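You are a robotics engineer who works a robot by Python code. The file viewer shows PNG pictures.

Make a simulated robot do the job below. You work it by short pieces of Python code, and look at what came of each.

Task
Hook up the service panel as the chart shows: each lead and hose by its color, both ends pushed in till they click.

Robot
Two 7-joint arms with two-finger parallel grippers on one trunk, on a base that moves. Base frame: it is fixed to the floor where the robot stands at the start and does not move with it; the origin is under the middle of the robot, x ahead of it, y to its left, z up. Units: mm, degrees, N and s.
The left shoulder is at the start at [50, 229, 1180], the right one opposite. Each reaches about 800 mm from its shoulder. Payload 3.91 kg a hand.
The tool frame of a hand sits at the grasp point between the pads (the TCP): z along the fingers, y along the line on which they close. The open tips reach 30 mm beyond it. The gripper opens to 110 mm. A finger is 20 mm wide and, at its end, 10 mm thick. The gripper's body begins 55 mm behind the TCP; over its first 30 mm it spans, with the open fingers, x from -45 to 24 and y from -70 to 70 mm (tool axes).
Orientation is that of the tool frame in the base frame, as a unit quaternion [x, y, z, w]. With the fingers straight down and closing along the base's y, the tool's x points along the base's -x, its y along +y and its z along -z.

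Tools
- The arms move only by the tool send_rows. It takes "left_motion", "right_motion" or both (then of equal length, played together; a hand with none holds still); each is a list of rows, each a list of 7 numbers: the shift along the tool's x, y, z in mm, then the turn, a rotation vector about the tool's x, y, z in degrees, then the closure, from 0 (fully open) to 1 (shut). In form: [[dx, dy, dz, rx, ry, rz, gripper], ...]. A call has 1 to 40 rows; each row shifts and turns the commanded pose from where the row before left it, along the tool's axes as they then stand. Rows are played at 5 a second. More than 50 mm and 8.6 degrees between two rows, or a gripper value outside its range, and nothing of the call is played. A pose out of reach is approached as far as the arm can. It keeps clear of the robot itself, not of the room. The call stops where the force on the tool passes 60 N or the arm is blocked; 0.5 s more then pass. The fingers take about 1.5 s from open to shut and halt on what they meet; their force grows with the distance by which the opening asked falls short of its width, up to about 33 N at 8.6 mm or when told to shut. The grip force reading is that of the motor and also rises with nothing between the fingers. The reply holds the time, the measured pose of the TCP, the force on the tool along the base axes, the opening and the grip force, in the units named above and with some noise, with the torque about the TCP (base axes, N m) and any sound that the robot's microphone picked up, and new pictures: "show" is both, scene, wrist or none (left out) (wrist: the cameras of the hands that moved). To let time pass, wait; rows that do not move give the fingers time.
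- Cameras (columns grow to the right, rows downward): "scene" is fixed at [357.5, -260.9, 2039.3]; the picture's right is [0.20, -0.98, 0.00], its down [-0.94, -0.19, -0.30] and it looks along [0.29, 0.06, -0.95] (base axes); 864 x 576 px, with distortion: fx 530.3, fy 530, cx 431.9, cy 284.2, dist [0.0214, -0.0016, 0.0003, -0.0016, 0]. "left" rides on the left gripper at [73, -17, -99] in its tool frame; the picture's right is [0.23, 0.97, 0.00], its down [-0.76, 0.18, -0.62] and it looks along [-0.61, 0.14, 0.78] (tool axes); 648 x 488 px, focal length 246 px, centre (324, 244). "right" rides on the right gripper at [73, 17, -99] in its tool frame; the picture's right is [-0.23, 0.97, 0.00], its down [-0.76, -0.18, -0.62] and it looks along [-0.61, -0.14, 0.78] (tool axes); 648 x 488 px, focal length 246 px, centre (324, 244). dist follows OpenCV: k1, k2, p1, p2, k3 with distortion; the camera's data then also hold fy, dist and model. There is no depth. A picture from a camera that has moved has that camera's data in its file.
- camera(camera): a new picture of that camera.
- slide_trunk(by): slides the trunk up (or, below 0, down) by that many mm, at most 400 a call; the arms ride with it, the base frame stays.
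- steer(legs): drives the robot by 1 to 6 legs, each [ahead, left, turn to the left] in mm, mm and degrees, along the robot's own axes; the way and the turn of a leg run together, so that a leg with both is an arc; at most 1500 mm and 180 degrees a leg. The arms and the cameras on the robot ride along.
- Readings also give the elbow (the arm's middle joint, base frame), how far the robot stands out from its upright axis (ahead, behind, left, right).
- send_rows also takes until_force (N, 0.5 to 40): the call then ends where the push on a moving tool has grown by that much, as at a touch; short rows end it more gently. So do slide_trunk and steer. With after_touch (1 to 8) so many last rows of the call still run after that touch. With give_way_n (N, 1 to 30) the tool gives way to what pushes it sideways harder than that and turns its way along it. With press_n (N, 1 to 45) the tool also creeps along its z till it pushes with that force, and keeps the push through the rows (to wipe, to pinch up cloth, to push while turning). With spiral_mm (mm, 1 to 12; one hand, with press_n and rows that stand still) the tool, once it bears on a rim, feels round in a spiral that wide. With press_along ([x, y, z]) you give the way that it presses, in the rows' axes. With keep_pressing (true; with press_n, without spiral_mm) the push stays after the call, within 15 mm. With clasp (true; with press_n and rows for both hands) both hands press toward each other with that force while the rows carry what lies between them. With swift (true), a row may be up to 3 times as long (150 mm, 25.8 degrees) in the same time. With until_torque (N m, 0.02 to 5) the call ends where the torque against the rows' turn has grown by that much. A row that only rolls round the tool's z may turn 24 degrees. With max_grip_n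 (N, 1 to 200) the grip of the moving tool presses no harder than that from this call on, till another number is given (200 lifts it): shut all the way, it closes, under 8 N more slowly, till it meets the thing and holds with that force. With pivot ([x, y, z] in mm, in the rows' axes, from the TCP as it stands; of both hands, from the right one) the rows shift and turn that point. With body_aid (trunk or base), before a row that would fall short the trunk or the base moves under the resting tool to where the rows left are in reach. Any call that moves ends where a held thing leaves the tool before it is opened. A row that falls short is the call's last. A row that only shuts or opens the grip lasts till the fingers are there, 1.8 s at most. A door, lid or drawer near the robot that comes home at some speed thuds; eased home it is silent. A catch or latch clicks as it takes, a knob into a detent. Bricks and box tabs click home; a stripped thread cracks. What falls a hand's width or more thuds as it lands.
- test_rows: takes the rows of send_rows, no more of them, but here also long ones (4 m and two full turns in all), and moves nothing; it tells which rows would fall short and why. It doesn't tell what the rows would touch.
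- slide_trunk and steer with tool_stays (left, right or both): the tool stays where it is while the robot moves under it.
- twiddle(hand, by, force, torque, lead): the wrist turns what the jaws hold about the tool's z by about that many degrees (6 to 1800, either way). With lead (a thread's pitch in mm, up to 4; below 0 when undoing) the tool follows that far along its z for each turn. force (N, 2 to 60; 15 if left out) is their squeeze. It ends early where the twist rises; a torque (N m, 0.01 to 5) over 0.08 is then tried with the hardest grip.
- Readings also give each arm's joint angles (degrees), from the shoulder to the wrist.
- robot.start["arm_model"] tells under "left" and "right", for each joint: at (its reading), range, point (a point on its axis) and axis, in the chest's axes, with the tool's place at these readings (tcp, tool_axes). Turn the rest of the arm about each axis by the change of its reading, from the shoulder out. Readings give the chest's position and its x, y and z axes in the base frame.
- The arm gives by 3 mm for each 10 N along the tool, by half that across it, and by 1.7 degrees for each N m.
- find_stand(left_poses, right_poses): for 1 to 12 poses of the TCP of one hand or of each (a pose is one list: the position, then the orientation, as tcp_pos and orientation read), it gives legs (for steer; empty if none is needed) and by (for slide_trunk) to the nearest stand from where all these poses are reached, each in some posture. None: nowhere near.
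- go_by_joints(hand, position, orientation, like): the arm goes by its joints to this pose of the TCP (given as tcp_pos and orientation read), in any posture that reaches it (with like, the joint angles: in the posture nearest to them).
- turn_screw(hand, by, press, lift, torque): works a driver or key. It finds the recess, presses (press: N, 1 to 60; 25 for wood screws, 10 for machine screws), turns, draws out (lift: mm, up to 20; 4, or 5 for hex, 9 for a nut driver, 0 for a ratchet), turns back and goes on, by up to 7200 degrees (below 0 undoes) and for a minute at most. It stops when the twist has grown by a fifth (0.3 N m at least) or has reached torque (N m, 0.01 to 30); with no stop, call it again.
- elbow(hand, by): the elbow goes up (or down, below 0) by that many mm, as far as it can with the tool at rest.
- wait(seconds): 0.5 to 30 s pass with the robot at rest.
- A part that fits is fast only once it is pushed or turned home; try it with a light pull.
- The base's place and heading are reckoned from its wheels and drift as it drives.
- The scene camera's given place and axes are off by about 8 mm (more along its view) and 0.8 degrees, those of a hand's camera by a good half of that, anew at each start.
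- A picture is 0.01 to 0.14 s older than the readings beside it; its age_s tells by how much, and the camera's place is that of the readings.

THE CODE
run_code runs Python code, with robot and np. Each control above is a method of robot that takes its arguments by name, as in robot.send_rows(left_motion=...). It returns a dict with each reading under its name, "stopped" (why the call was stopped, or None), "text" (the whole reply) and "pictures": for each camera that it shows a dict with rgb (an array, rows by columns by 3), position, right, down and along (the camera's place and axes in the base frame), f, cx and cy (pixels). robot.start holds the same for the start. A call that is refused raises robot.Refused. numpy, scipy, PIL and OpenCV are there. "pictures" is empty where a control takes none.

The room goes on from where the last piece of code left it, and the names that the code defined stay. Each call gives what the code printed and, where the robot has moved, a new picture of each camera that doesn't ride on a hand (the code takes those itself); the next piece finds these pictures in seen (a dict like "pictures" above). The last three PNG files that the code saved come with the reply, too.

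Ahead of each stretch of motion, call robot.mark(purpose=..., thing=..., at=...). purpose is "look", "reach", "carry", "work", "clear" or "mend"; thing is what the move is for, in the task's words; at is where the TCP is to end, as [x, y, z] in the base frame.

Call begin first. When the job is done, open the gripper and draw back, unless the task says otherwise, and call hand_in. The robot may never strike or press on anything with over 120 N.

Request:
begin()

```text
The code runs in /workdir/runs/start0.
t: 0.0
left_tcp_pos: [472.1, 95.2, 1153.3]
left_orientation: [-0.001, 1.0, 0.0, 0.0]
left_ft_force: [0.2, -0.7, 0.1]
left_ft_torque: [0.02, -0.02, -0.04]
left_width: 110.0
left_gripper_force: 0.1
left_joint angles: [105.4, 25.6, -81.8, 86.5, -76.5, 105.4, -116.2]
left_elbow: [326.5, 346.2, 1258.0]
right_tcp_pos: [348.3, -227.0, 1175.6]
right_orientation: [0.0, 1.0, 0.0, 0.001]
right_ft_force: [0.0, 0.6, -0.2]
right_ft_torque: [0.03, -0.03, -0.01]
right_width: 109.8
right_gripper_force: 0.1
right_joint angles: [102.9, 54.7, -67.3, 117.2, -66.3, 115.2, -110.7]
right_elbow: [237.6, -467.3, 1231.9]
trunk travel left (down, up): [-400.0, 103.0]
robot x, y, heading: [2.8, 0.3, -0.2]
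stands out: [517.0, 295.0, 410.0, 539.0]
chest position: [-0.1, 1.2, 1178.8]
chest axes: [[1.0, 0.0, 0.0], [0.0, 1.0, 0.0], [0.0, 0.0, 1.0]]
at 0 s; pictures: scene
```

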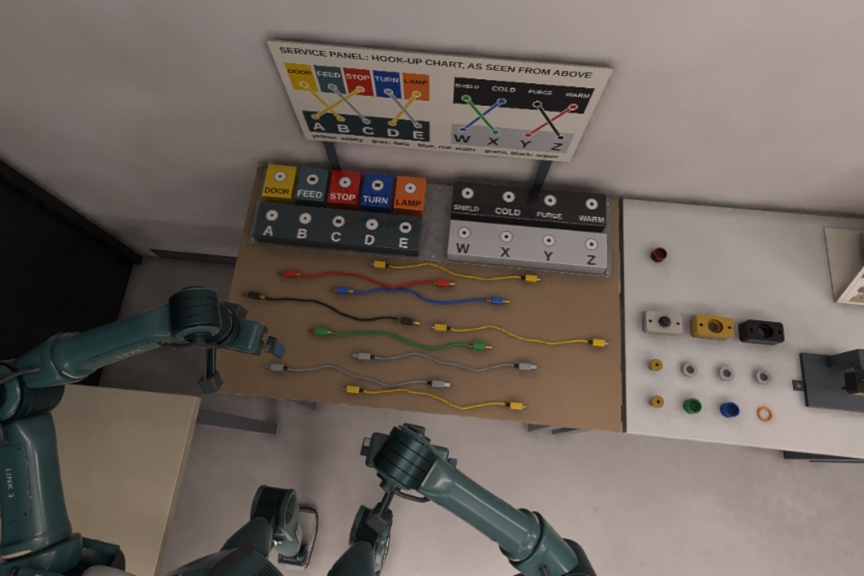

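```python
import numpy as np, cv2
from PIL import Image
s=robot.start
print({k:v for k,v in s.items() if k not in('pictures','text')})
P=s['pictures']['scene']
print({k:v for k,v in P.items() if k!='rgb'})
im=P['rgb']
def crop(im,x0,y0,x1,y1,z,name):
    c=cv2.resize(im[y0:y1,x0:x1],None,fx=z,fy=z,interpolation=cv2.INTER_CUBIC)
    Image.fromarray(c).save(name)
crop(im,255,30,625,180,4,'chart.png')
crop(im,235,155,625,290,4,'panel.png')
crop(im,235,245,625,430,4,'leads.png')
```

```text
{'stopped': None, 't': 0.0, 'left_tcp_pos': [472.1, 95.2, 1153.3], 'left_orientation': [-0.001, 1.0, 0.0, 0.0], 'left_ft_force': [0.2, -0.7, 0.1], 'left_ft_torque': [0.02, -0.02, -0.04], 'left_width': 110.0, 'left_gripper_force': 0.1, 'left_joint angles': [105.4, 25.6, -81.8, 86.5, -76.5, 105.4, -116.2], 'left_elbow': [326.5, 346.2, 1258.0], 'right_tcp_pos': [348.3, -227.0, 1175.6], 'right_orientation': [0.0, 1.0, 0.0, 0.001], 'right_ft_force': [0.0, 0.6, -0.2], 'right_ft_torque': [0.03, -0.03, -0.01], 'right_width': 109.8, 'right_gripper_force': 0.1, 'right_joint angles': [102.9, 54.7, -67.3, 117.2, -66.3, 115.2, -110.7], 'right_elbow': [237.6, -467.3, 1231.9], 'trunk travel left (down, up)': [-400.0, 103.0], 'robot x, y, heading': [2.8, 0.3, -0.2], 'stands out': [517.0, 295.0, 410.0, 539.0], 'chest position': [-0.1, 1.2, 1178.8], 'chest axes': [[1.0, 0.0, 0.0], [0.0, 1.0, 0.0], [0.0, 0.0, 1.0]], 'arm_model': {'left': {'at': [105.44, 25.61, -81.83, 86.53, -76.54, 105.36, -116.25], 'range': [[-66.0, 170.0], [-23.0, 147.0], [-147.0, 147.0], [2.0, 144.0], [-164.0, 164.0], [-115.0, 115.0], [-172.0, 172.0]], 'point': [[50.0, 164.6, 0.0], [50.0, 229.0, 0.0], [130.8, 269.2, 22.3], [326.9, 345.2, 79.4], [384.8, 271.8, 109.4], [471.8, 95.4, 163.4], [471.8, 95.4, 108.4]], 'axis': [[0.0, -1.0, 0.0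], [-0.2663, 0.0, 0.9639], [-0.8692, -0.4323, -0.2401], [0.3227, -0.1281, -0.9378], [-0.4265, 0.8648, -0.2649], [0.8969, 0.4423, 0.0001], [0.0, -0.0001, 1.0]], 'slides': [False, False, False, False, False, False, False], 'tcp': [471.8, 95.4, -26.6], 'tool_axes': [[-1.0, -0.0001, 0.0], [-0.0001, 1.0, 0.0001], [0.0, 0.0001, -1.0]]}, 'right': {'at': [102.92, 54.73, -67.32, 117.17, -66.33, 115.16, -110.67], 'range': [[-66.0, 170.0], [-23.0, 147.0], [-147.0, 147.0], [2.0, 144.0], [-164.0, 164.0], [-115.0, 115.0], [-172.0, 172.0]], 'point': [[50.0, -164.6, 0.0], [50.0, -229.0, 0.0], [102.3, -304.9, 12.0], [237.4, -471.4, 50.9], [284.0, -399.8, 99.0], [349.2, -227.0, 185.8], [349.2, -227.0, 130.8]], 'axis': [[0.0, -1.0, 0.0], [0.2237, 0.0, -0.9747], [0.5628, -0.8164, 0.1292], [-0.5132, -0.2227, 0.8289], [0.3194, 0.8468, 0.4252], [-0.9356, 0.353, -0.0001], [0.0001, 0.0, -1.0]], 'slides': [False, False, False, False, False, False, False], 'tcp': [349.2, -227.0, -4.2], 'tool_axes': [[-1.0, 0.0, -0.0001], [0.0, 1.0, 0.0], [0.0001, 0.0, -1.0]]}}}
{'position': array([ 357.5, -260.9, 2039.3]), 'right': array([ 0.2006, -0.9797,  0.    ]), 'down': array([-0.9356, -0.1916, -0.2967]), 'along': array([ 0.2907,  0.0595, -0.955 ]), 'f': 530.3, 'cx': 431.9, 'cy': 284.2, 'fy': 530.0, 'dist': array([ 0.0214, -0.0016,  0.0003, -0.0016,  0.    ]), 'model': 'radial', 'age_s': 0.015}
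at 0 s; pictures: chart.png, panel.png, leads.png
```

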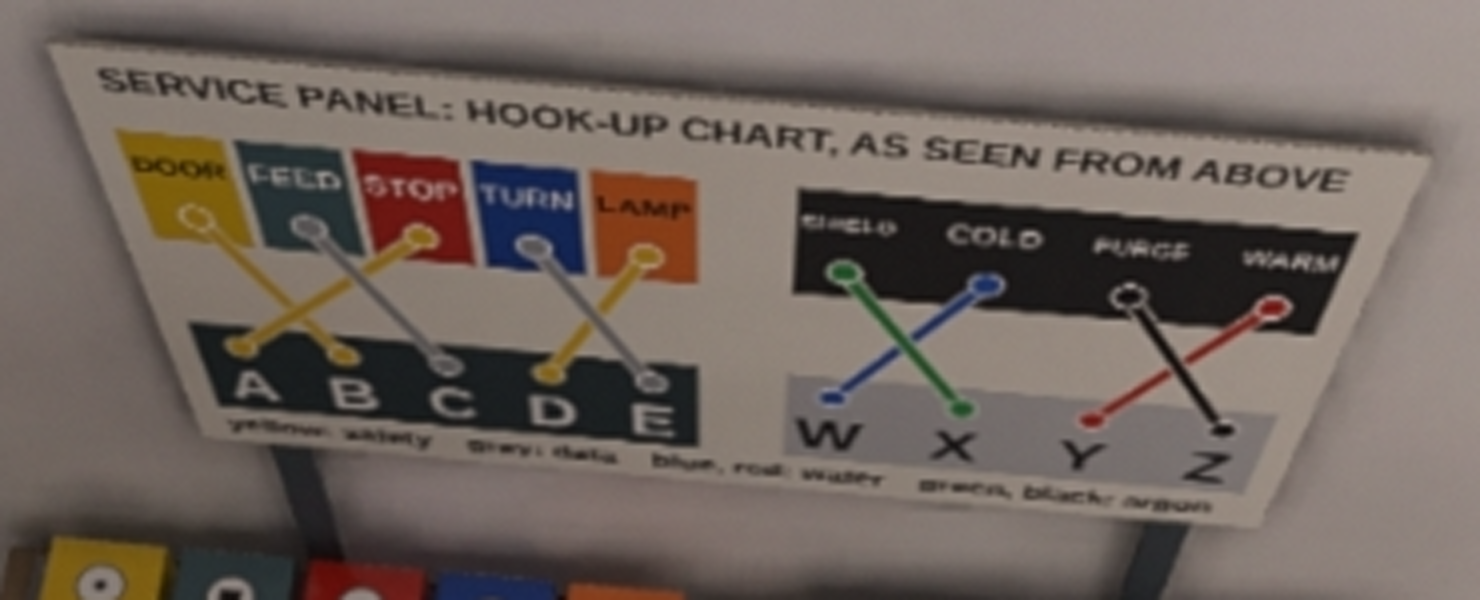

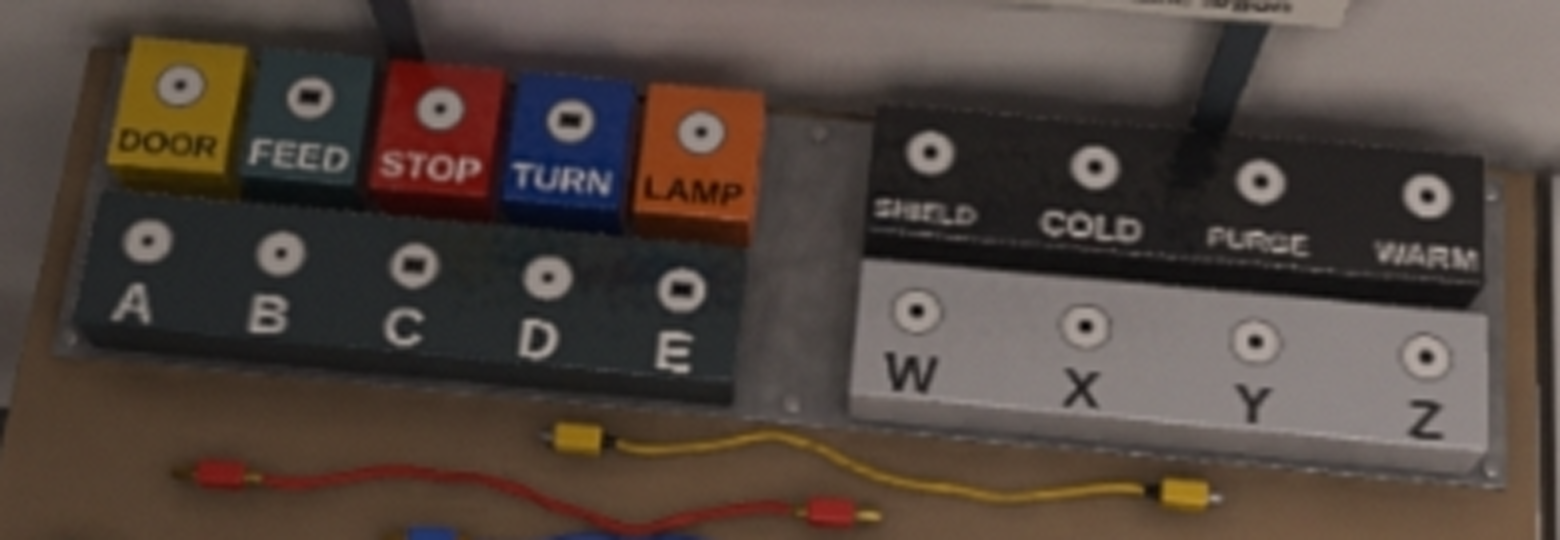

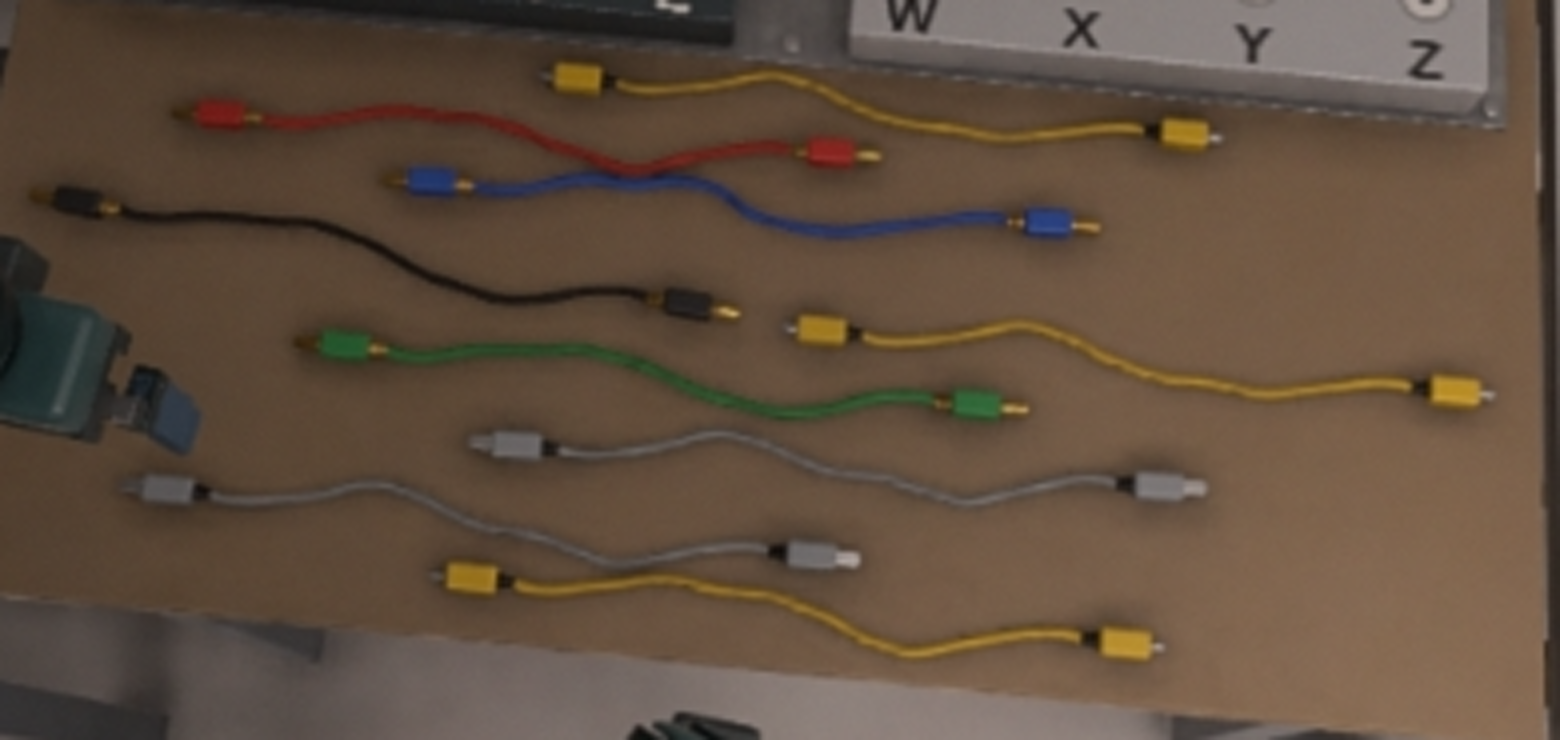

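```python
L0=robot.camera(camera='left'); R0=robot.camera(camera='right')
print(L0.keys())
for n,r in (('left',L0),('right',R0)):
    p=r['pictures'][n]
    print({k:v for k,v in p.items() if k!='rgb'})
    crop(p['rgb'],0,0,648,488,2,n+'.png')
print(L0['text'])
```

```text
dict_keys(['stopped', 'text', 'taken', 'pictures'])
{'position': array([ 400.5,   79.1, 1252.2]), 'right': array([-2.280e-01,  9.736e-01, -9.000e-04]), 'down': array([0.7607, 0.1786, 0.624 ]), 'along': array([ 0.6077,  0.1417, -0.7814]), 'f': 245.8, 'cx': 324.0, 'cy': 244.0, 'age_s': 0.038}
{'position': array([ 274.6, -208.8, 1273.2]), 'right': array([ 2.285e-01,  9.735e-01, -3.000e-04]), 'down': array([ 0.7617, -0.1786,  0.6228]), 'along': array([ 0.6063, -0.1425, -0.7824]), 'f': 245.8, 'cx': 324.0, 'cy': 244.0, 'age_s': 0.028}
taken
at 0 s; pictures: left.png, right.png
```

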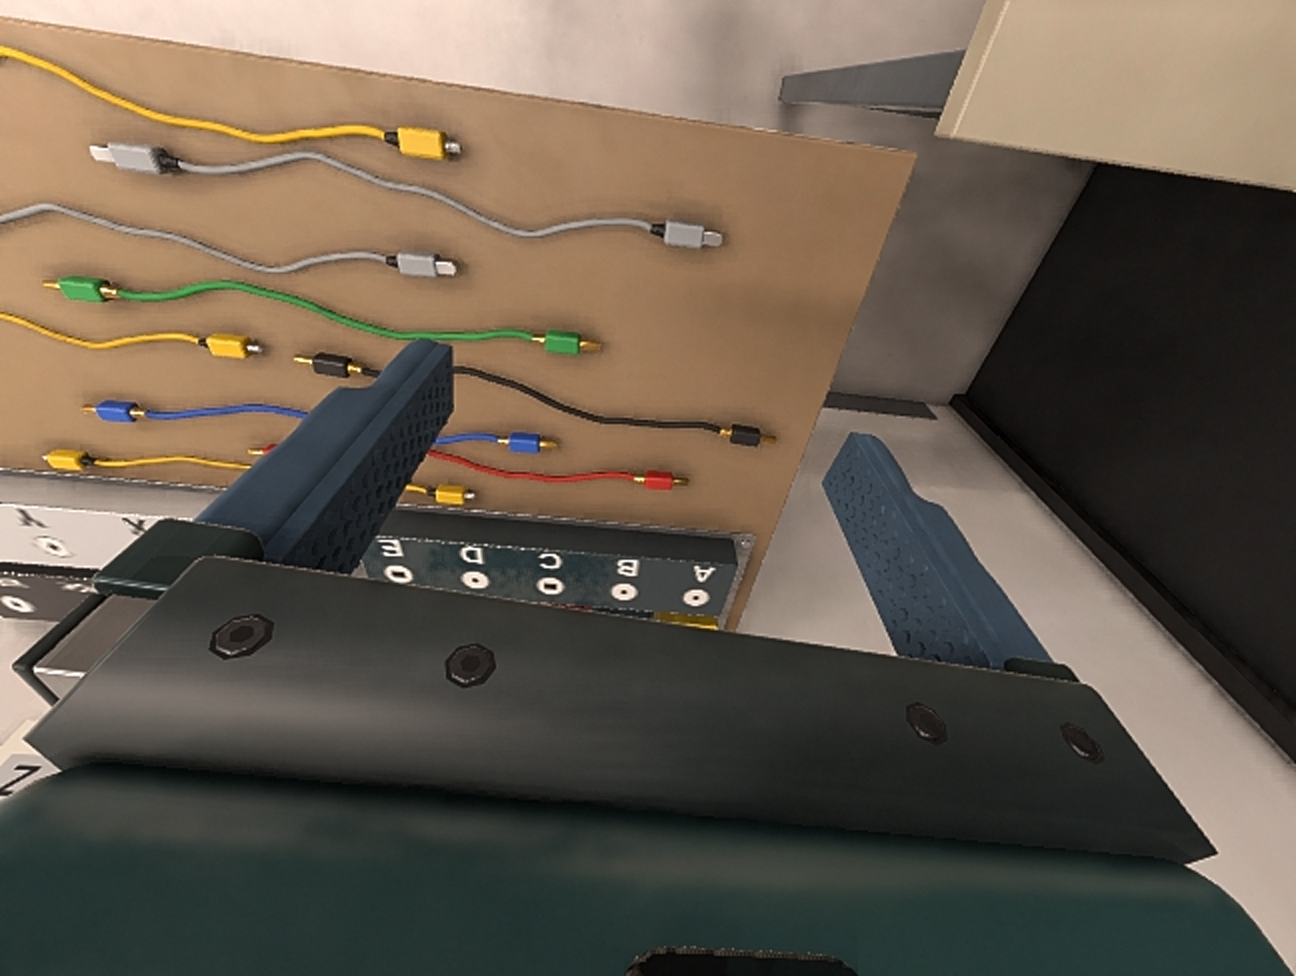

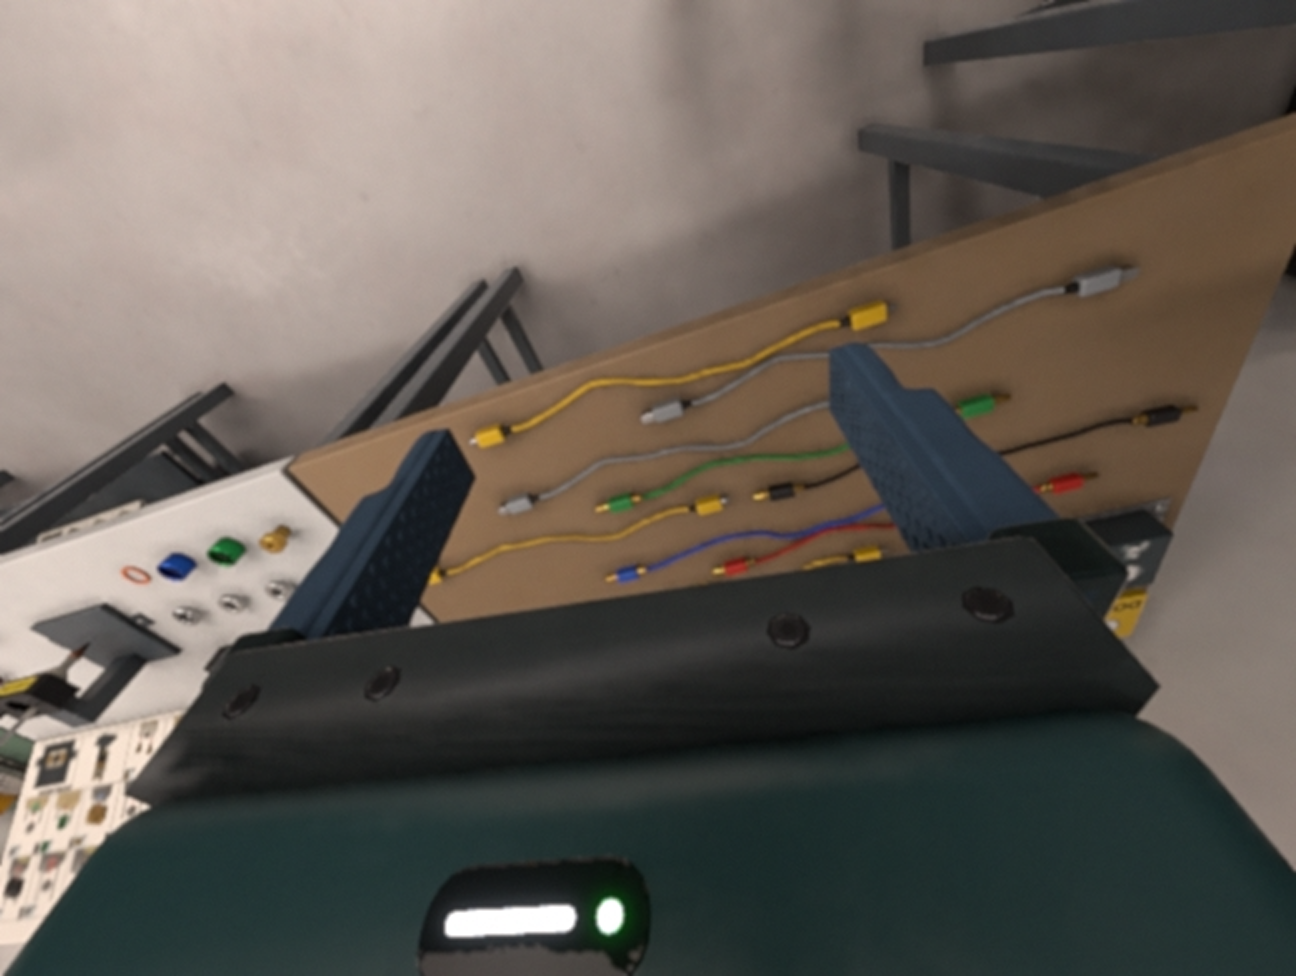

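```python
from scipy.spatial.transform import Rotation as Rot
from scipy.optimize import least_squares
np.set_printoptions(precision=2,suppress=True,linewidth=160)
S0=P; PL0=L0['pictures']['left']; PR0=R0['pictures']['right']
def ray(p,u,v):
    x=(u-p['cx'])/p['f']; y=(v-p['cy'])/p.get('fy',p['f'])
    if 'dist' in p and p['dist'] is not None:
        K=np.array([[p['f'],0,p['cx']],[0,p.get('fy',p['f']),p['cy']],[0,0,1]])
        x,y=cv2.undistortPoints(np.array([[[u,v]]],float),K,np.array(p['dist']))[0,0]
    d=x*p['right']+y*p['down']+p['along']
    return np.array(p['position'],float),d/np.linalg.norm(d)
def proj(p,X):
    X=np.atleast_2d(X)-p['position']
    x=X@p['right']/(X@p['along']); y=X@p['down']/(X@p['along'])
    if 'dist' in p and p['dist'] is not None:
        k1,k2,p1,p2,k3=p['dist']; r2=x*x+y*y; k=1+k1*r2+k2*r2*r2+k3*r2**3
        x,y=x*k+2*p1*x*y+p2*(r2+2*x*x), y*k+p1*(r2+2*y*y)+2*p2*x*y
    return np.stack([x*p['f']+p['cx'],y*p.get('fy',p['f'])+p['cy']],-1).squeeze()
def onz(p,u,v,z):
    o,d=ray(p,u,v); return o+d*(z-o[2])/d[2]
def tri(obs):
    A=np.zeros((3,3));b=np.zeros(3)
    for p,u,v in obs:
        o,d=ray(p,u,v); M=np.eye(3)-np.outer(d,d); A+=M;b+=M@o
    X=np.linalg.solve(A,b)
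    return X,[np.round(proj(p,X)-(u,v),1) for p,u,v in obs]
def z4(u,v,x0,y0,z=4): return (x0+(u+.5)/z-.5,y0+(v+.5)/z-.5)
sc={'y1L':(471,578),'y1R':(1125,643),'g1L':(168,489),'g1R':(812,555),'g2L':(517,445),'g2R':(1160,486),'grL':(344,345),'grR':(976,404),'y2L':(822,330),'y2R':(1455,391),'bkL':(76,201),'bkR':(688,304),'blL':(431,182),'blR':(1048,223),'rdL':(220,114),'rdR':(830,152),'y3L':(578,77),'y3R':(1185,134)}
sc={k:z4(*v,235,245) for k,v in sc.items()}
lf={'y1L':(421,143),'g1L':(684,234),'g1R':(138,158),'g2L':(417,265),'grL':(563,342),'grR':(82,289),'y2L':(227,346),'bkL':(745,435),'bkR':(331,365),'blL':(525,442),'blR':(117,411),'rdL':(660,480),'y3L':(451,494),'y3R':(66,460)}
lf={k:z4(*v,0,0,2) for k,v in lf.items()}
rt={'y1L':(868,316),'y1R':(489,436),'g1L':(1100,281),'g1R':(668,411),'g2R':(518,503),'grL':(978,405),'grR':(621,503),'y2L':(708,505),'bkL':(1162,414),'bkR':(781,491),'blR':(628,574),'rdL':(1066,483),'rdR':(736,567)}
rt={k:z4(*v,0,0,2) for k,v in rt.items()}
so={'DOOR':(180,85),'FEED':(310,97),'STOP':(440,108),'TURN':(570,120),'LAMP':(701,132),'A':(147,241),'B':(280,253),'C':(414,265),'D':(548,277),'E':(682,289),'SHIELD':(930,152),'COLD':(1095,167),'PURGE':(1261,181),'WARM':(1427,196),'W':(917,311),'X':(1085,326),'Y':(1255,341),'Z':(1426,357)}
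for k,v in so.items(): sc[k]=z4(*v,235,155)
for k,v in {'A':(696,597),'B':(624,592),'C':(550,586),'D':(475,580),'E':(398,574),'X':(50,546)}.items(): lf[k]=z4(*v,0,0,2)
for k in sc:
    obs=[(S0,*sc[k])]
    if k in lf: obs.append((PL0,*lf[k]))
    if k in rt: obs.append((PR0,*rt[k]))
    if len(obs)>1: print(k,*tri(obs))
```

```text
y1L [453.14 -62.86 860.76] [array([-0.2, -3.6]), array([-2.2, -4.8]), array([-0.1, -1.8])]
y1R [ 483.49 -416.92  875.87] [array([-1. , -1.3]), array([-1.7, -0.7])]
g1L [466.02 115.67 862.56] [array([-1.7, -3.4]), array([-3. , -4.1]), array([ 0.3, -1.8])]
g1R [ 502.61 -243.75  863.39] [array([-0.2, -3.7]), array([-3.7, -5.7]), array([-0.1, -1.2])]
g2L [528.9  -69.51 860.48] [array([-0.5, -3.4]), array([-1.8, -5.6])]
g2R [ 570.09 -423.33  873.85] [array([-0.9, -0.9]), array([-1.2, -0.3])]
grL [563.98  41.34 862.8 ] [array([-1.4, -3.4]), array([-2.7, -4.1]), array([ 0.4, -0.8])]
grR [ 602.72 -316.47  865.49] [array([-0.5, -3.7]), array([-3.8, -5.6]), array([ 0.1, -0.2])]
y2L [ 627.15 -223.79  865.03] [array([-0.4, -3.7]), array([-3.4, -5. ]), array([ 0.6, -0.4])]
bkL [612.14 212.34 867.69] [array([-1.6, -2.5]), array([-3.4, -3.5]), array([ 2.5, -0.4])]
bkR [ 626.85 -145.2   863.21] [array([-0.8, -3.6]), array([-3. , -4.6]), array([ 0.4, -0.5])]
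blL [664.96  18.27 867.17] [array([-2.3, -3.1]), array([-2.9, -3.9])]
blR [ 715.19 -337.57  865.02] [array([-0.9, -3.8]), array([-4. , -4.6]), array([ 0.3, -0.3])]
rdL [680.39 147.87 867.45] [array([-2., -3.]), array([-4. , -3.4]), array([ 2.2, -0.8])]
rdR [ 719.67 -209.13  877.53] [array([-0.7, -0.2]), array([-0.7,  0. ])]
y3L [744.93 -49.74 866.65] [array([-2.3, -3.1]), array([-2.9, -3.5])]
y3R [ 784.03 -405.78  866.46] [array([-1.3, -3.9]), array([-3.8, -4.5])]
A [790.3  213.75 916.17] [array([-3.6, -1.2]), array([-3.6, -1.7])]
B [801.35 138.46 913.2 ] [array([-3.6, -1.9]), array([-3.6, -2.3])]
C [812.7   61.78 909.37] [array([-3.3, -2.4]), array([-3.4, -2.8])]
D [823.54 -15.61 906.35] [array([-3. , -2.9]), array([-3.3, -3.1])]
E [833.39 -93.74 904.82] [array([-2.7, -3.2]), array([-3.3, -3.4])]
X [ 813.39 -336.85  963.71] [array([2.1, 5.5]), array([5.5, 6.5])]
at 0 s; pictures: none, as the robot has not moved
```

```python
lf.pop('X',None)
def adj(p,e):
    # e: 3 shift (cam axes), 3 rotvec deg (cam axes)
    Rm=np.stack([p['right'],p['down'],p['along']],1)
    U,_,Vt=np.linalg.svd(Rm); Rm=U@Vt
    R2=Rm@Rot.from_rotvec(np.radians(e[3:6])).as_matrix()
    q=dict(p); q['position']=np.array(p['position'])+Rm@e[:3]; q['right'],q['down'],q['along']=R2.T
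    return q
plugs=[k for k in sc if k[-1] in 'LR' and len(k)==3]
fr=['A','B','C','D','E']
def unpack(x):
    es,el,er=x[:6],x[6:12],x[12:18]; zp,zs=x[18],x[19]
    pts={k:np.r_[x[20+2*i:22+2*i],zp if k in plugs else zs] for i,k in enumerate(plugs+fr)}
    return es,el,er,pts
def res(x):
    es,el,er,pts=unpack(x); r=[]
    for p,e,d in ((S0,es,sc),(PL0,el,lf),(PR0,er,rt)):
        q=adj(p,e)
        for k in pts:
            if k in d: r+=list((proj(q,pts[k])-d[k])/0.5)
    r+=list(es/[5,5,8,.5,.5,.5])+list(el/[2.5,2.5,3,.3,.3,.3])+list(er/[2.5,2.5,3,.3,.3,.3])
    return np.array(r)
x0=np.r_[np.zeros(18),863,905,np.concatenate([onz(S0,*sc[k],863 if k in plugs else 905)[:2] for k in plugs+fr])]
o=least_squares(res,x0); es,el,er,pts=unpack(o.x)
print(es,el,er,np.sqrt(np.mean(o.fun**2)))
for k,v in pts.items(): print(k,v)
S0a=adj(S0,es)
zs=pts['A'][2]
for k in ['W','X','Y','Z']: print(k,onz(S0a,*sc[k],zs))
for zz in (zs+20,zs+30,zs+40):
    print(zz,[onz(S0a,*sc[k],zz) for k in ['DOOR','LAMP','SHIELD','WARM']])
for n,uv in {'FL':(227,392),'FR':(621,432),'BR':(620,198),'BL':(258,167),'side':(200,396)}.items(): print(n,onz(S0a,*uv,pts['y1L'][2]-6))
crop(PL0['rgb'],30,50,250,200,6,'a.png')
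crop(PL0['rgb'],130,150,480,340,4,'b.png')
```

```text
[ 0.53 -1.88 -6.51  0.53 -0.27 -0.19] [-1.87 -1.85  1.08  0.02 -0.17  0.19] [ 2.12  0.43 -1.34 -0.2   0.31  0.  ] 0.4040229952106617
y1L [455.47 -59.62 867.53]
y1R [ 493.42 -415.3   867.53]
g1L [468.49 118.24 867.53]
g1R [ 505.14 -239.32  867.53]
g2L [531.74 -66.31 867.53]
g2R [ 581.06 -421.04  867.53]
grL [566.18  44.37 867.53]
grR [ 605.96 -313.09  867.53]
y2L [ 630.34 -220.19  867.53]
y2R [ 668.66 -574.92  867.53]
bkL [616.8  217.56 867.53]
bkR [ 629.2  -141.36  867.53]
blL [670.05  21.02 867.53]
blR [ 718.55 -333.84  867.53]
rdL [685.61 152.75 867.53]
rdR [ 735.83 -202.49  867.53]
y3L [750.17 -47.25 867.53]
y3R [ 788.65 -403.84  867.53]
A [806.59 223.21 903.31]
B [815.5  144.67 903.31]
C [823.97  65.53 903.31]
D [832.45 -13.14 903.31]
E [840.99 -91.9  903.31]
W [ 855.34 -229.52  903.31]
X [ 865.94 -327.09  903.31]
Y [ 876.69 -425.23  903.31]
Z [ 886.83 -523.35  903.31]
923.3083591420111 [array([900.16, 225.18, 923.31]), array([933.17, -83.91, 923.31]), array([ 947.81, -218.61,  923.31]), array([ 978.47, -507.6 ,  923.31])]
933.3083591420111 [array([895.32, 220.84, 933.31]), array([928.04, -85.49, 933.31]), array([ 942.55, -218.99,  933.31]), array([ 972.93, -505.41,  933.31])]
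943.3083591420111 [array([890.49, 216.51, 943.31]), array([922.91, -87.07, 943.31]), array([ 937.3 , -219.38,  943.31]), array([ 967.4 , -503.22,  943.31])]
FL [393.87 209.29 861.53]
FR [ 485.57 -645.13  861.53]
BR [1042.11 -588.28  861.53]
BL [942.94 312.18 861.53]
side [373.89 263.94 861.53]
at 0 s; pictures: a.png, b.png
```

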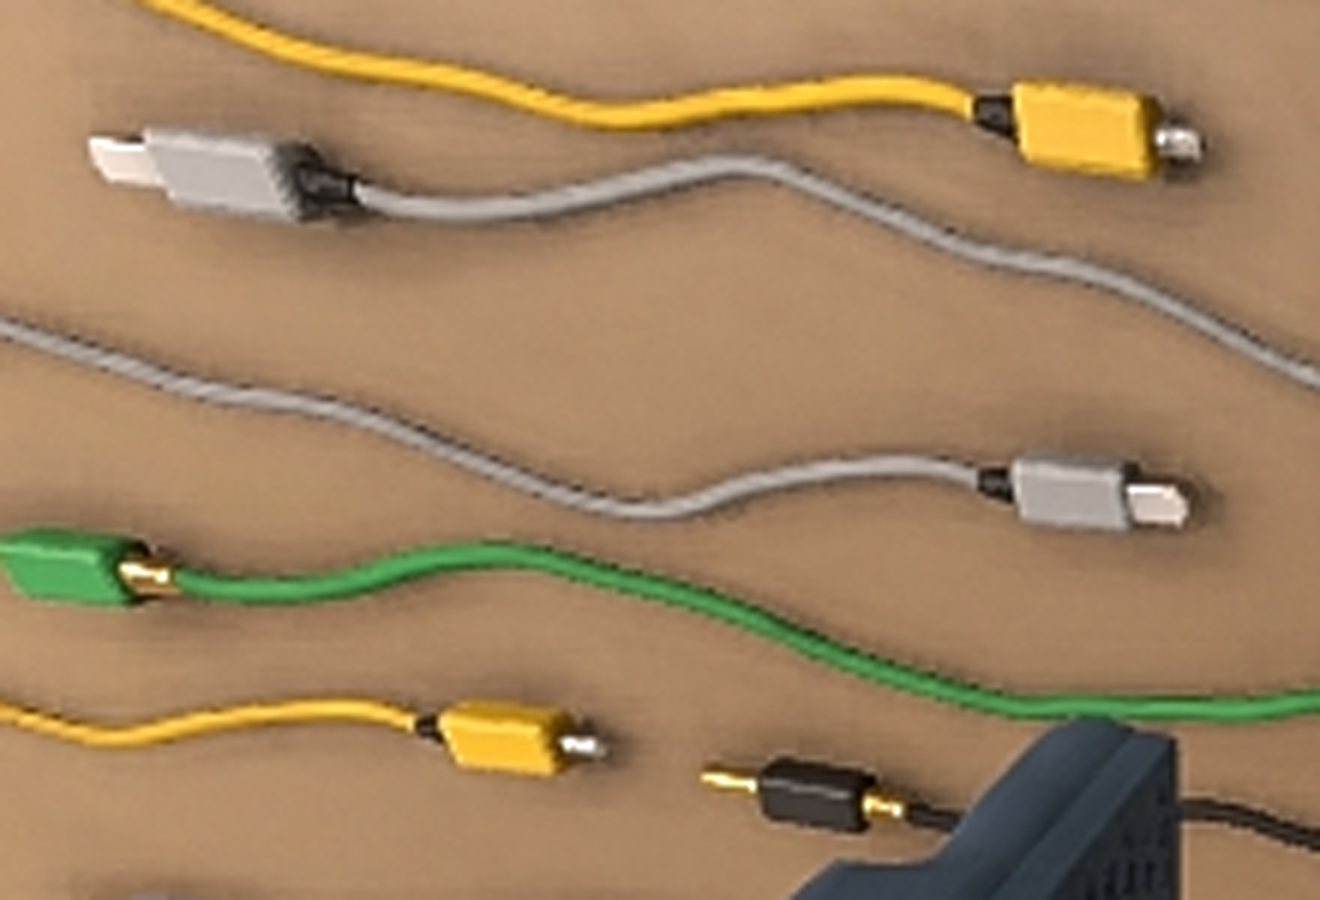

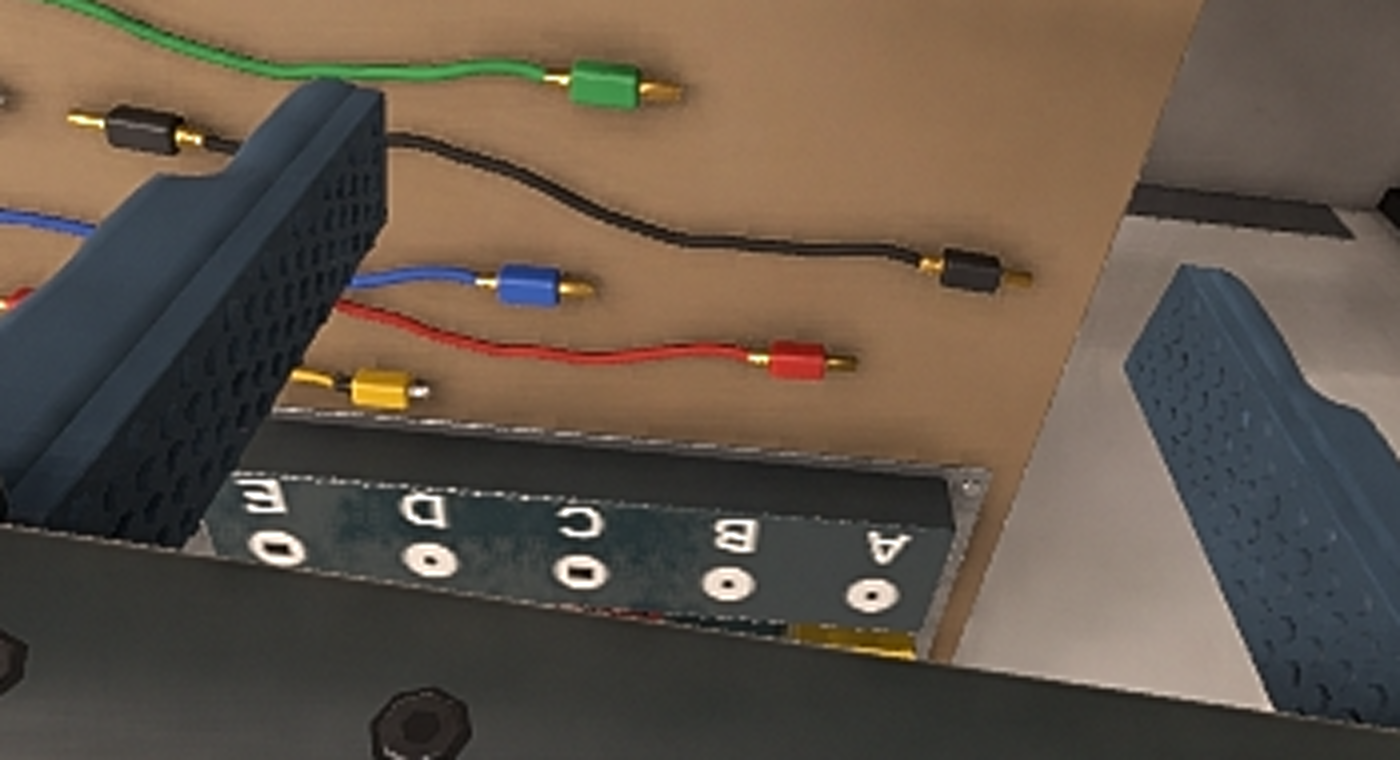

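```python
def pose(r,h): return np.array(r[h+'_tcp_pos'],float),Rot.from_quat(r[h+'_orientation']).as_matrix()
for h,p in (('left',PL0),('right',PR0)):
    t,Rm=pose(s,h)
    print(h,'cam in tool',Rm.T@(p['position']-t),Rm.T@p['right'],Rm.T@p['down'],Rm.T@p['along'])
    im=cv2.resize(p['rgb'],None,fx=3,fy=3,interpolation=cv2.INTER_CUBIC)
    for sy in (-1,1):
        for x in(-10,10):
            for z in (30,20,10,0,-10):
                uv=(proj(p,t+Rm@[x,55*sy,z])+.5)*3-.5
                cv2.circle(im,tuple(int(round(a)) for a in uv),2,(255,0,0) if z==30 else (0,255,0),-1)
    Image.fromarray(im[450:1100,300:1700]).save(h+'f.png')
AM=s['arm_model']
def fk(h,q,full=False):
    m=AM[h]; Rr=np.eye(3); tt=np.zeros(3); ax=[];pt=[]
    for i in range(7):
        a=np.array(m['axis'][i]);a/=np.linalg.norm(a); p=np.array(m['point'][i])
        ax.append(Rr@a); pt.append(Rr@p+tt)
        th=np.radians(q[i]-m['at'][i]); K=np.array([[0,-a[2],a[1]],[a[2],0,-a[0]],[-a[1],a[0],0]])
        Ri=np.eye(3)+np.sin(th)*K+(1-np.cos(th))*K@K
        tt=Rr@(p-Ri@p)+tt; Rr=Rr@Ri
    T=Rr@np.array(m['tcp'])+tt; Ro=Rr@np.array(m['tool_axes']).T
    return (T,Ro,np.array(ax),np.array(pt)) if full else (T,Ro)
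for h in('left','right'):
    T,Ro,ax,pt=fk(h,np.zeros(7),True); print(h,T,Ro,ax,pt,sep='\n')
```

```text
left cam in tool [ 71.63 -15.96 -98.9 ] [0.23 0.97 0.  ] [-0.76  0.18 -0.62] [-0.61  0.14  0.78]
right cam in tool [ 73.5   18.2  -97.75] [-0.23  0.97  0.  ] [-0.76 -0.18 -0.62] [-0.6  -0.14  0.78]
left
[  50.02  229.08 -800.06]
[[-1.  0.  0.]
 [ 0.  1.  0.]
 [-0.  0. -1.]]
[[ 0. -1.  0.]
 [ 1.  0.  0.]
 [-0. -0.  1.]
 [-0. -1. -0.]
 [-0. -0.  1.]
 [-0. -1. -0.]
 [-0. -0.  1.]]
[[  50.    164.6     0.  ]
 [  50.    229.      0.  ]
 [  49.98  229.02  -92.96]
 [  69.95  229.02 -309.97]
 [  49.93  229.07 -406.09]
 [  49.98  229.07 -610.06]
 [  49.99  229.08 -665.06]]
right
[  50.07 -228.9  -799.99]
[[-1. -0.  0.]
 [-0.  1.  0.]
 [-0.  0. -1.]]
[[ 0. -1.  0.]
 [-1.  0. -0.]
 [ 0.  0. -1.]
 [ 0. -1. -0.]
 [ 0.  0. -1.]
 [ 0. -1. -0.]
 [ 0.  0. -1.]]
[[  50.   -164.6     0.  ]
 [  50.   -229.      0.  ]
 [  50.01 -229.02  -92.95]
 [  70.03 -228.98 -309.95]
 [  50.03 -228.98 -405.92]
 [  50.04 -228.93 -609.99]
 [  50.05 -228.92 -664.99]]
at 0 s; pictures: leftf.png, rightf.png
```

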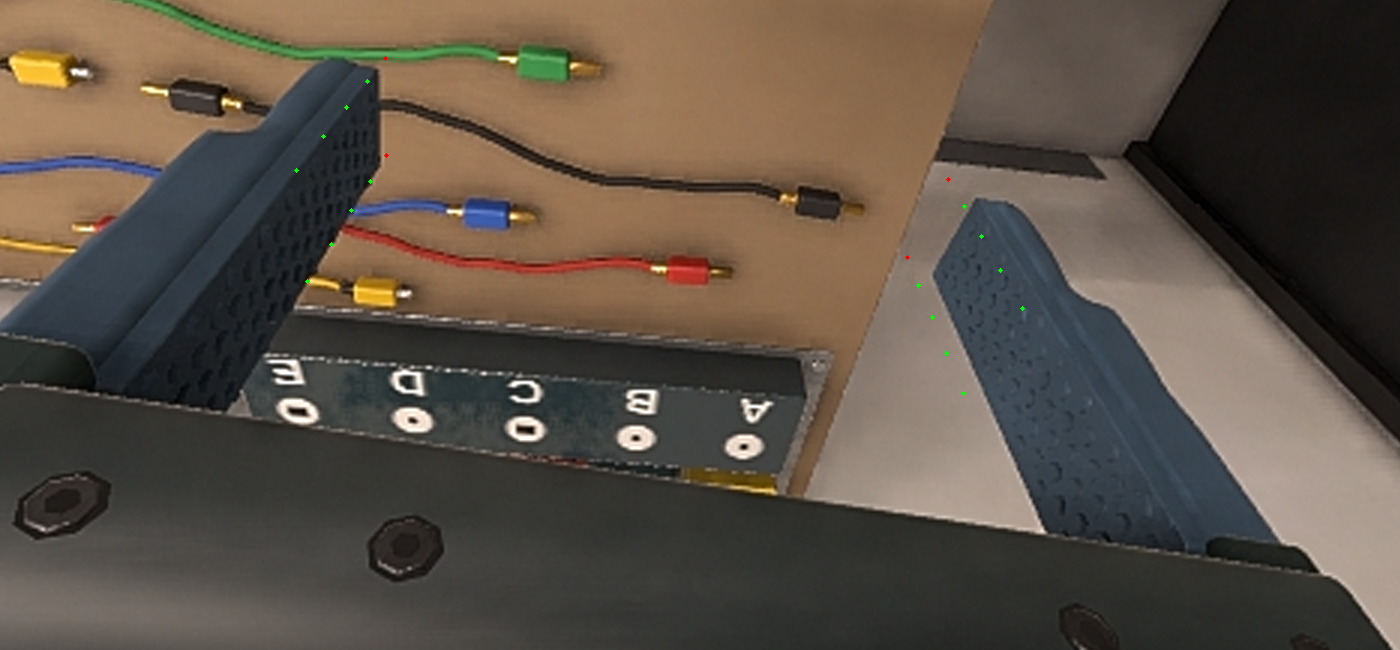

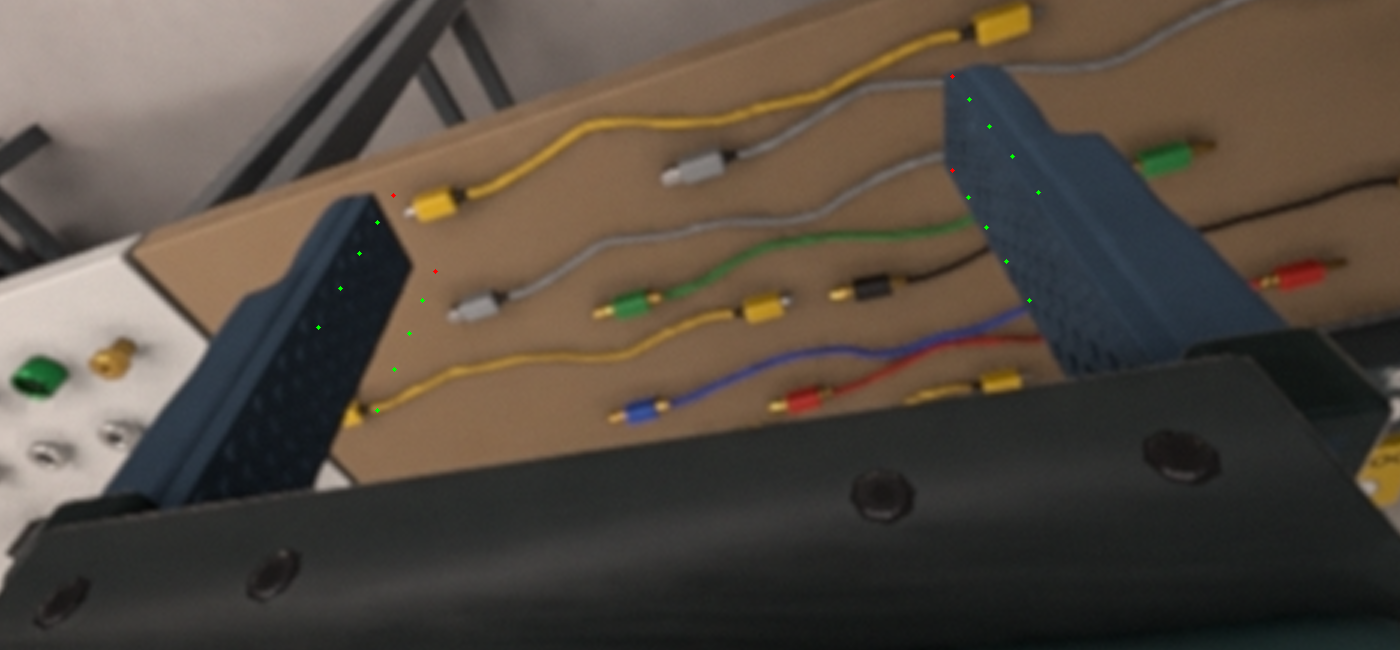

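```python
im=S0['rgb'].astype(float); im=np.clip(255*(im/255)**0.6,0,255).astype(np.uint8)
crop(im,130,380,640,576,3,'a.png')
crop(im,0,270,330,576,4,'b.png')
for uv in [(275,487),(315,510),(370,508),(250,520)]:
    print(uv,[onz(S0a,*uv,z) for z in (100,300,600,900,1200)])
for uv in [(200,396),(55,387),(160,565)]:
    print(uv,[onz(S0a,*uv,z) for z in (700,800,900)])
print(tri([(S0a,200,396),(adj(PL0,el),468,67.5)]))
print(tri([(S0a,267,41),(S0a,267,41.1)]) if 0 else '')
for uv in [(267,41),(613,68),(305,139),(571,161)]:
    o_,d_=ray(S0a,*uv); print(uv,[o_+d_*((u-o_[0]*.9942-o_[1]*.108)/(d_[0]*.9942+d_[1]*.108)) for u in (1000,1050,1100)])
```

```text
(275, 487) [array([145.4 , 248.11, 100.  ]), array([167.19, 195.74, 300.  ]), array([199.88, 117.19, 600.  ]), array([232.58,  38.64, 900.  ]), array([ 265.27,  -39.92, 1200.  ])]
(315, 510) [array([103.08,  94.62, 100.  ]), array([129.23,  58.03, 300.  ]), array([168.44,   3.14, 600.  ]), array([207.66, -51.76, 900.  ]), array([ 246.88, -106.65, 1200.  ])]
(370, 508) [array([146.46, -85.53, 100.  ]), array([ 168.14, -103.61,  300.  ]), array([ 200.67, -130.73,  600.  ]), array([ 233.2 , -157.85,  900.  ]), array([ 265.73, -184.97, 1200.  ])]
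(250, 520) [array([ 30.04, 299.07, 100.  ]), array([ 63.69, 241.47, 300.  ]), array([114.16, 155.06, 600.  ]), array([164.64,  68.65, 900.  ]), array([ 215.12,  -17.76, 1200.  ])]
(200, 396) [array([376.13, 335.59, 700.  ]), array([374.74, 291.23, 800.  ]), array([373.36, 246.88, 900.  ])]
(55, 387) [array([326.03, 692.39, 700.  ]), array([328.37, 621.53, 800.  ]), array([330.7 , 550.67, 900.  ])]
(160, 565) [array([  2.58, 295.  , 700.  ]), array([ 28.95, 253.66, 800.  ]), array([ 55.31, 212.32, 900.  ])]
(array([374.67, 291.26, 799.43]), [array([0.1, 0.1]), array([0.1, 0.1])])

(267, 41) [array([ 986.98,  173.54, 1271.73]), array([1033.76,  205.86, 1214.19]), array([1080.54,  238.19, 1156.65])]
(613, 68) [array([1053.31, -437.07, 1273.4 ]), array([1105.02, -450.12, 1215.98]), array([1156.73, -463.18, 1158.56])]
(305, 139) [array([986.51, 177.89, 963.03]), array([1033.26,  210.53,  882.54]), array([1080.  ,  243.18,  802.06])]
(571, 161) [array([1053.6 , -439.76,  965.84]), array([1105.34, -453.01,  885.56]), array([1157.07, -466.26,  805.29])]
at 0 s; pictures: a.png, b.png
```

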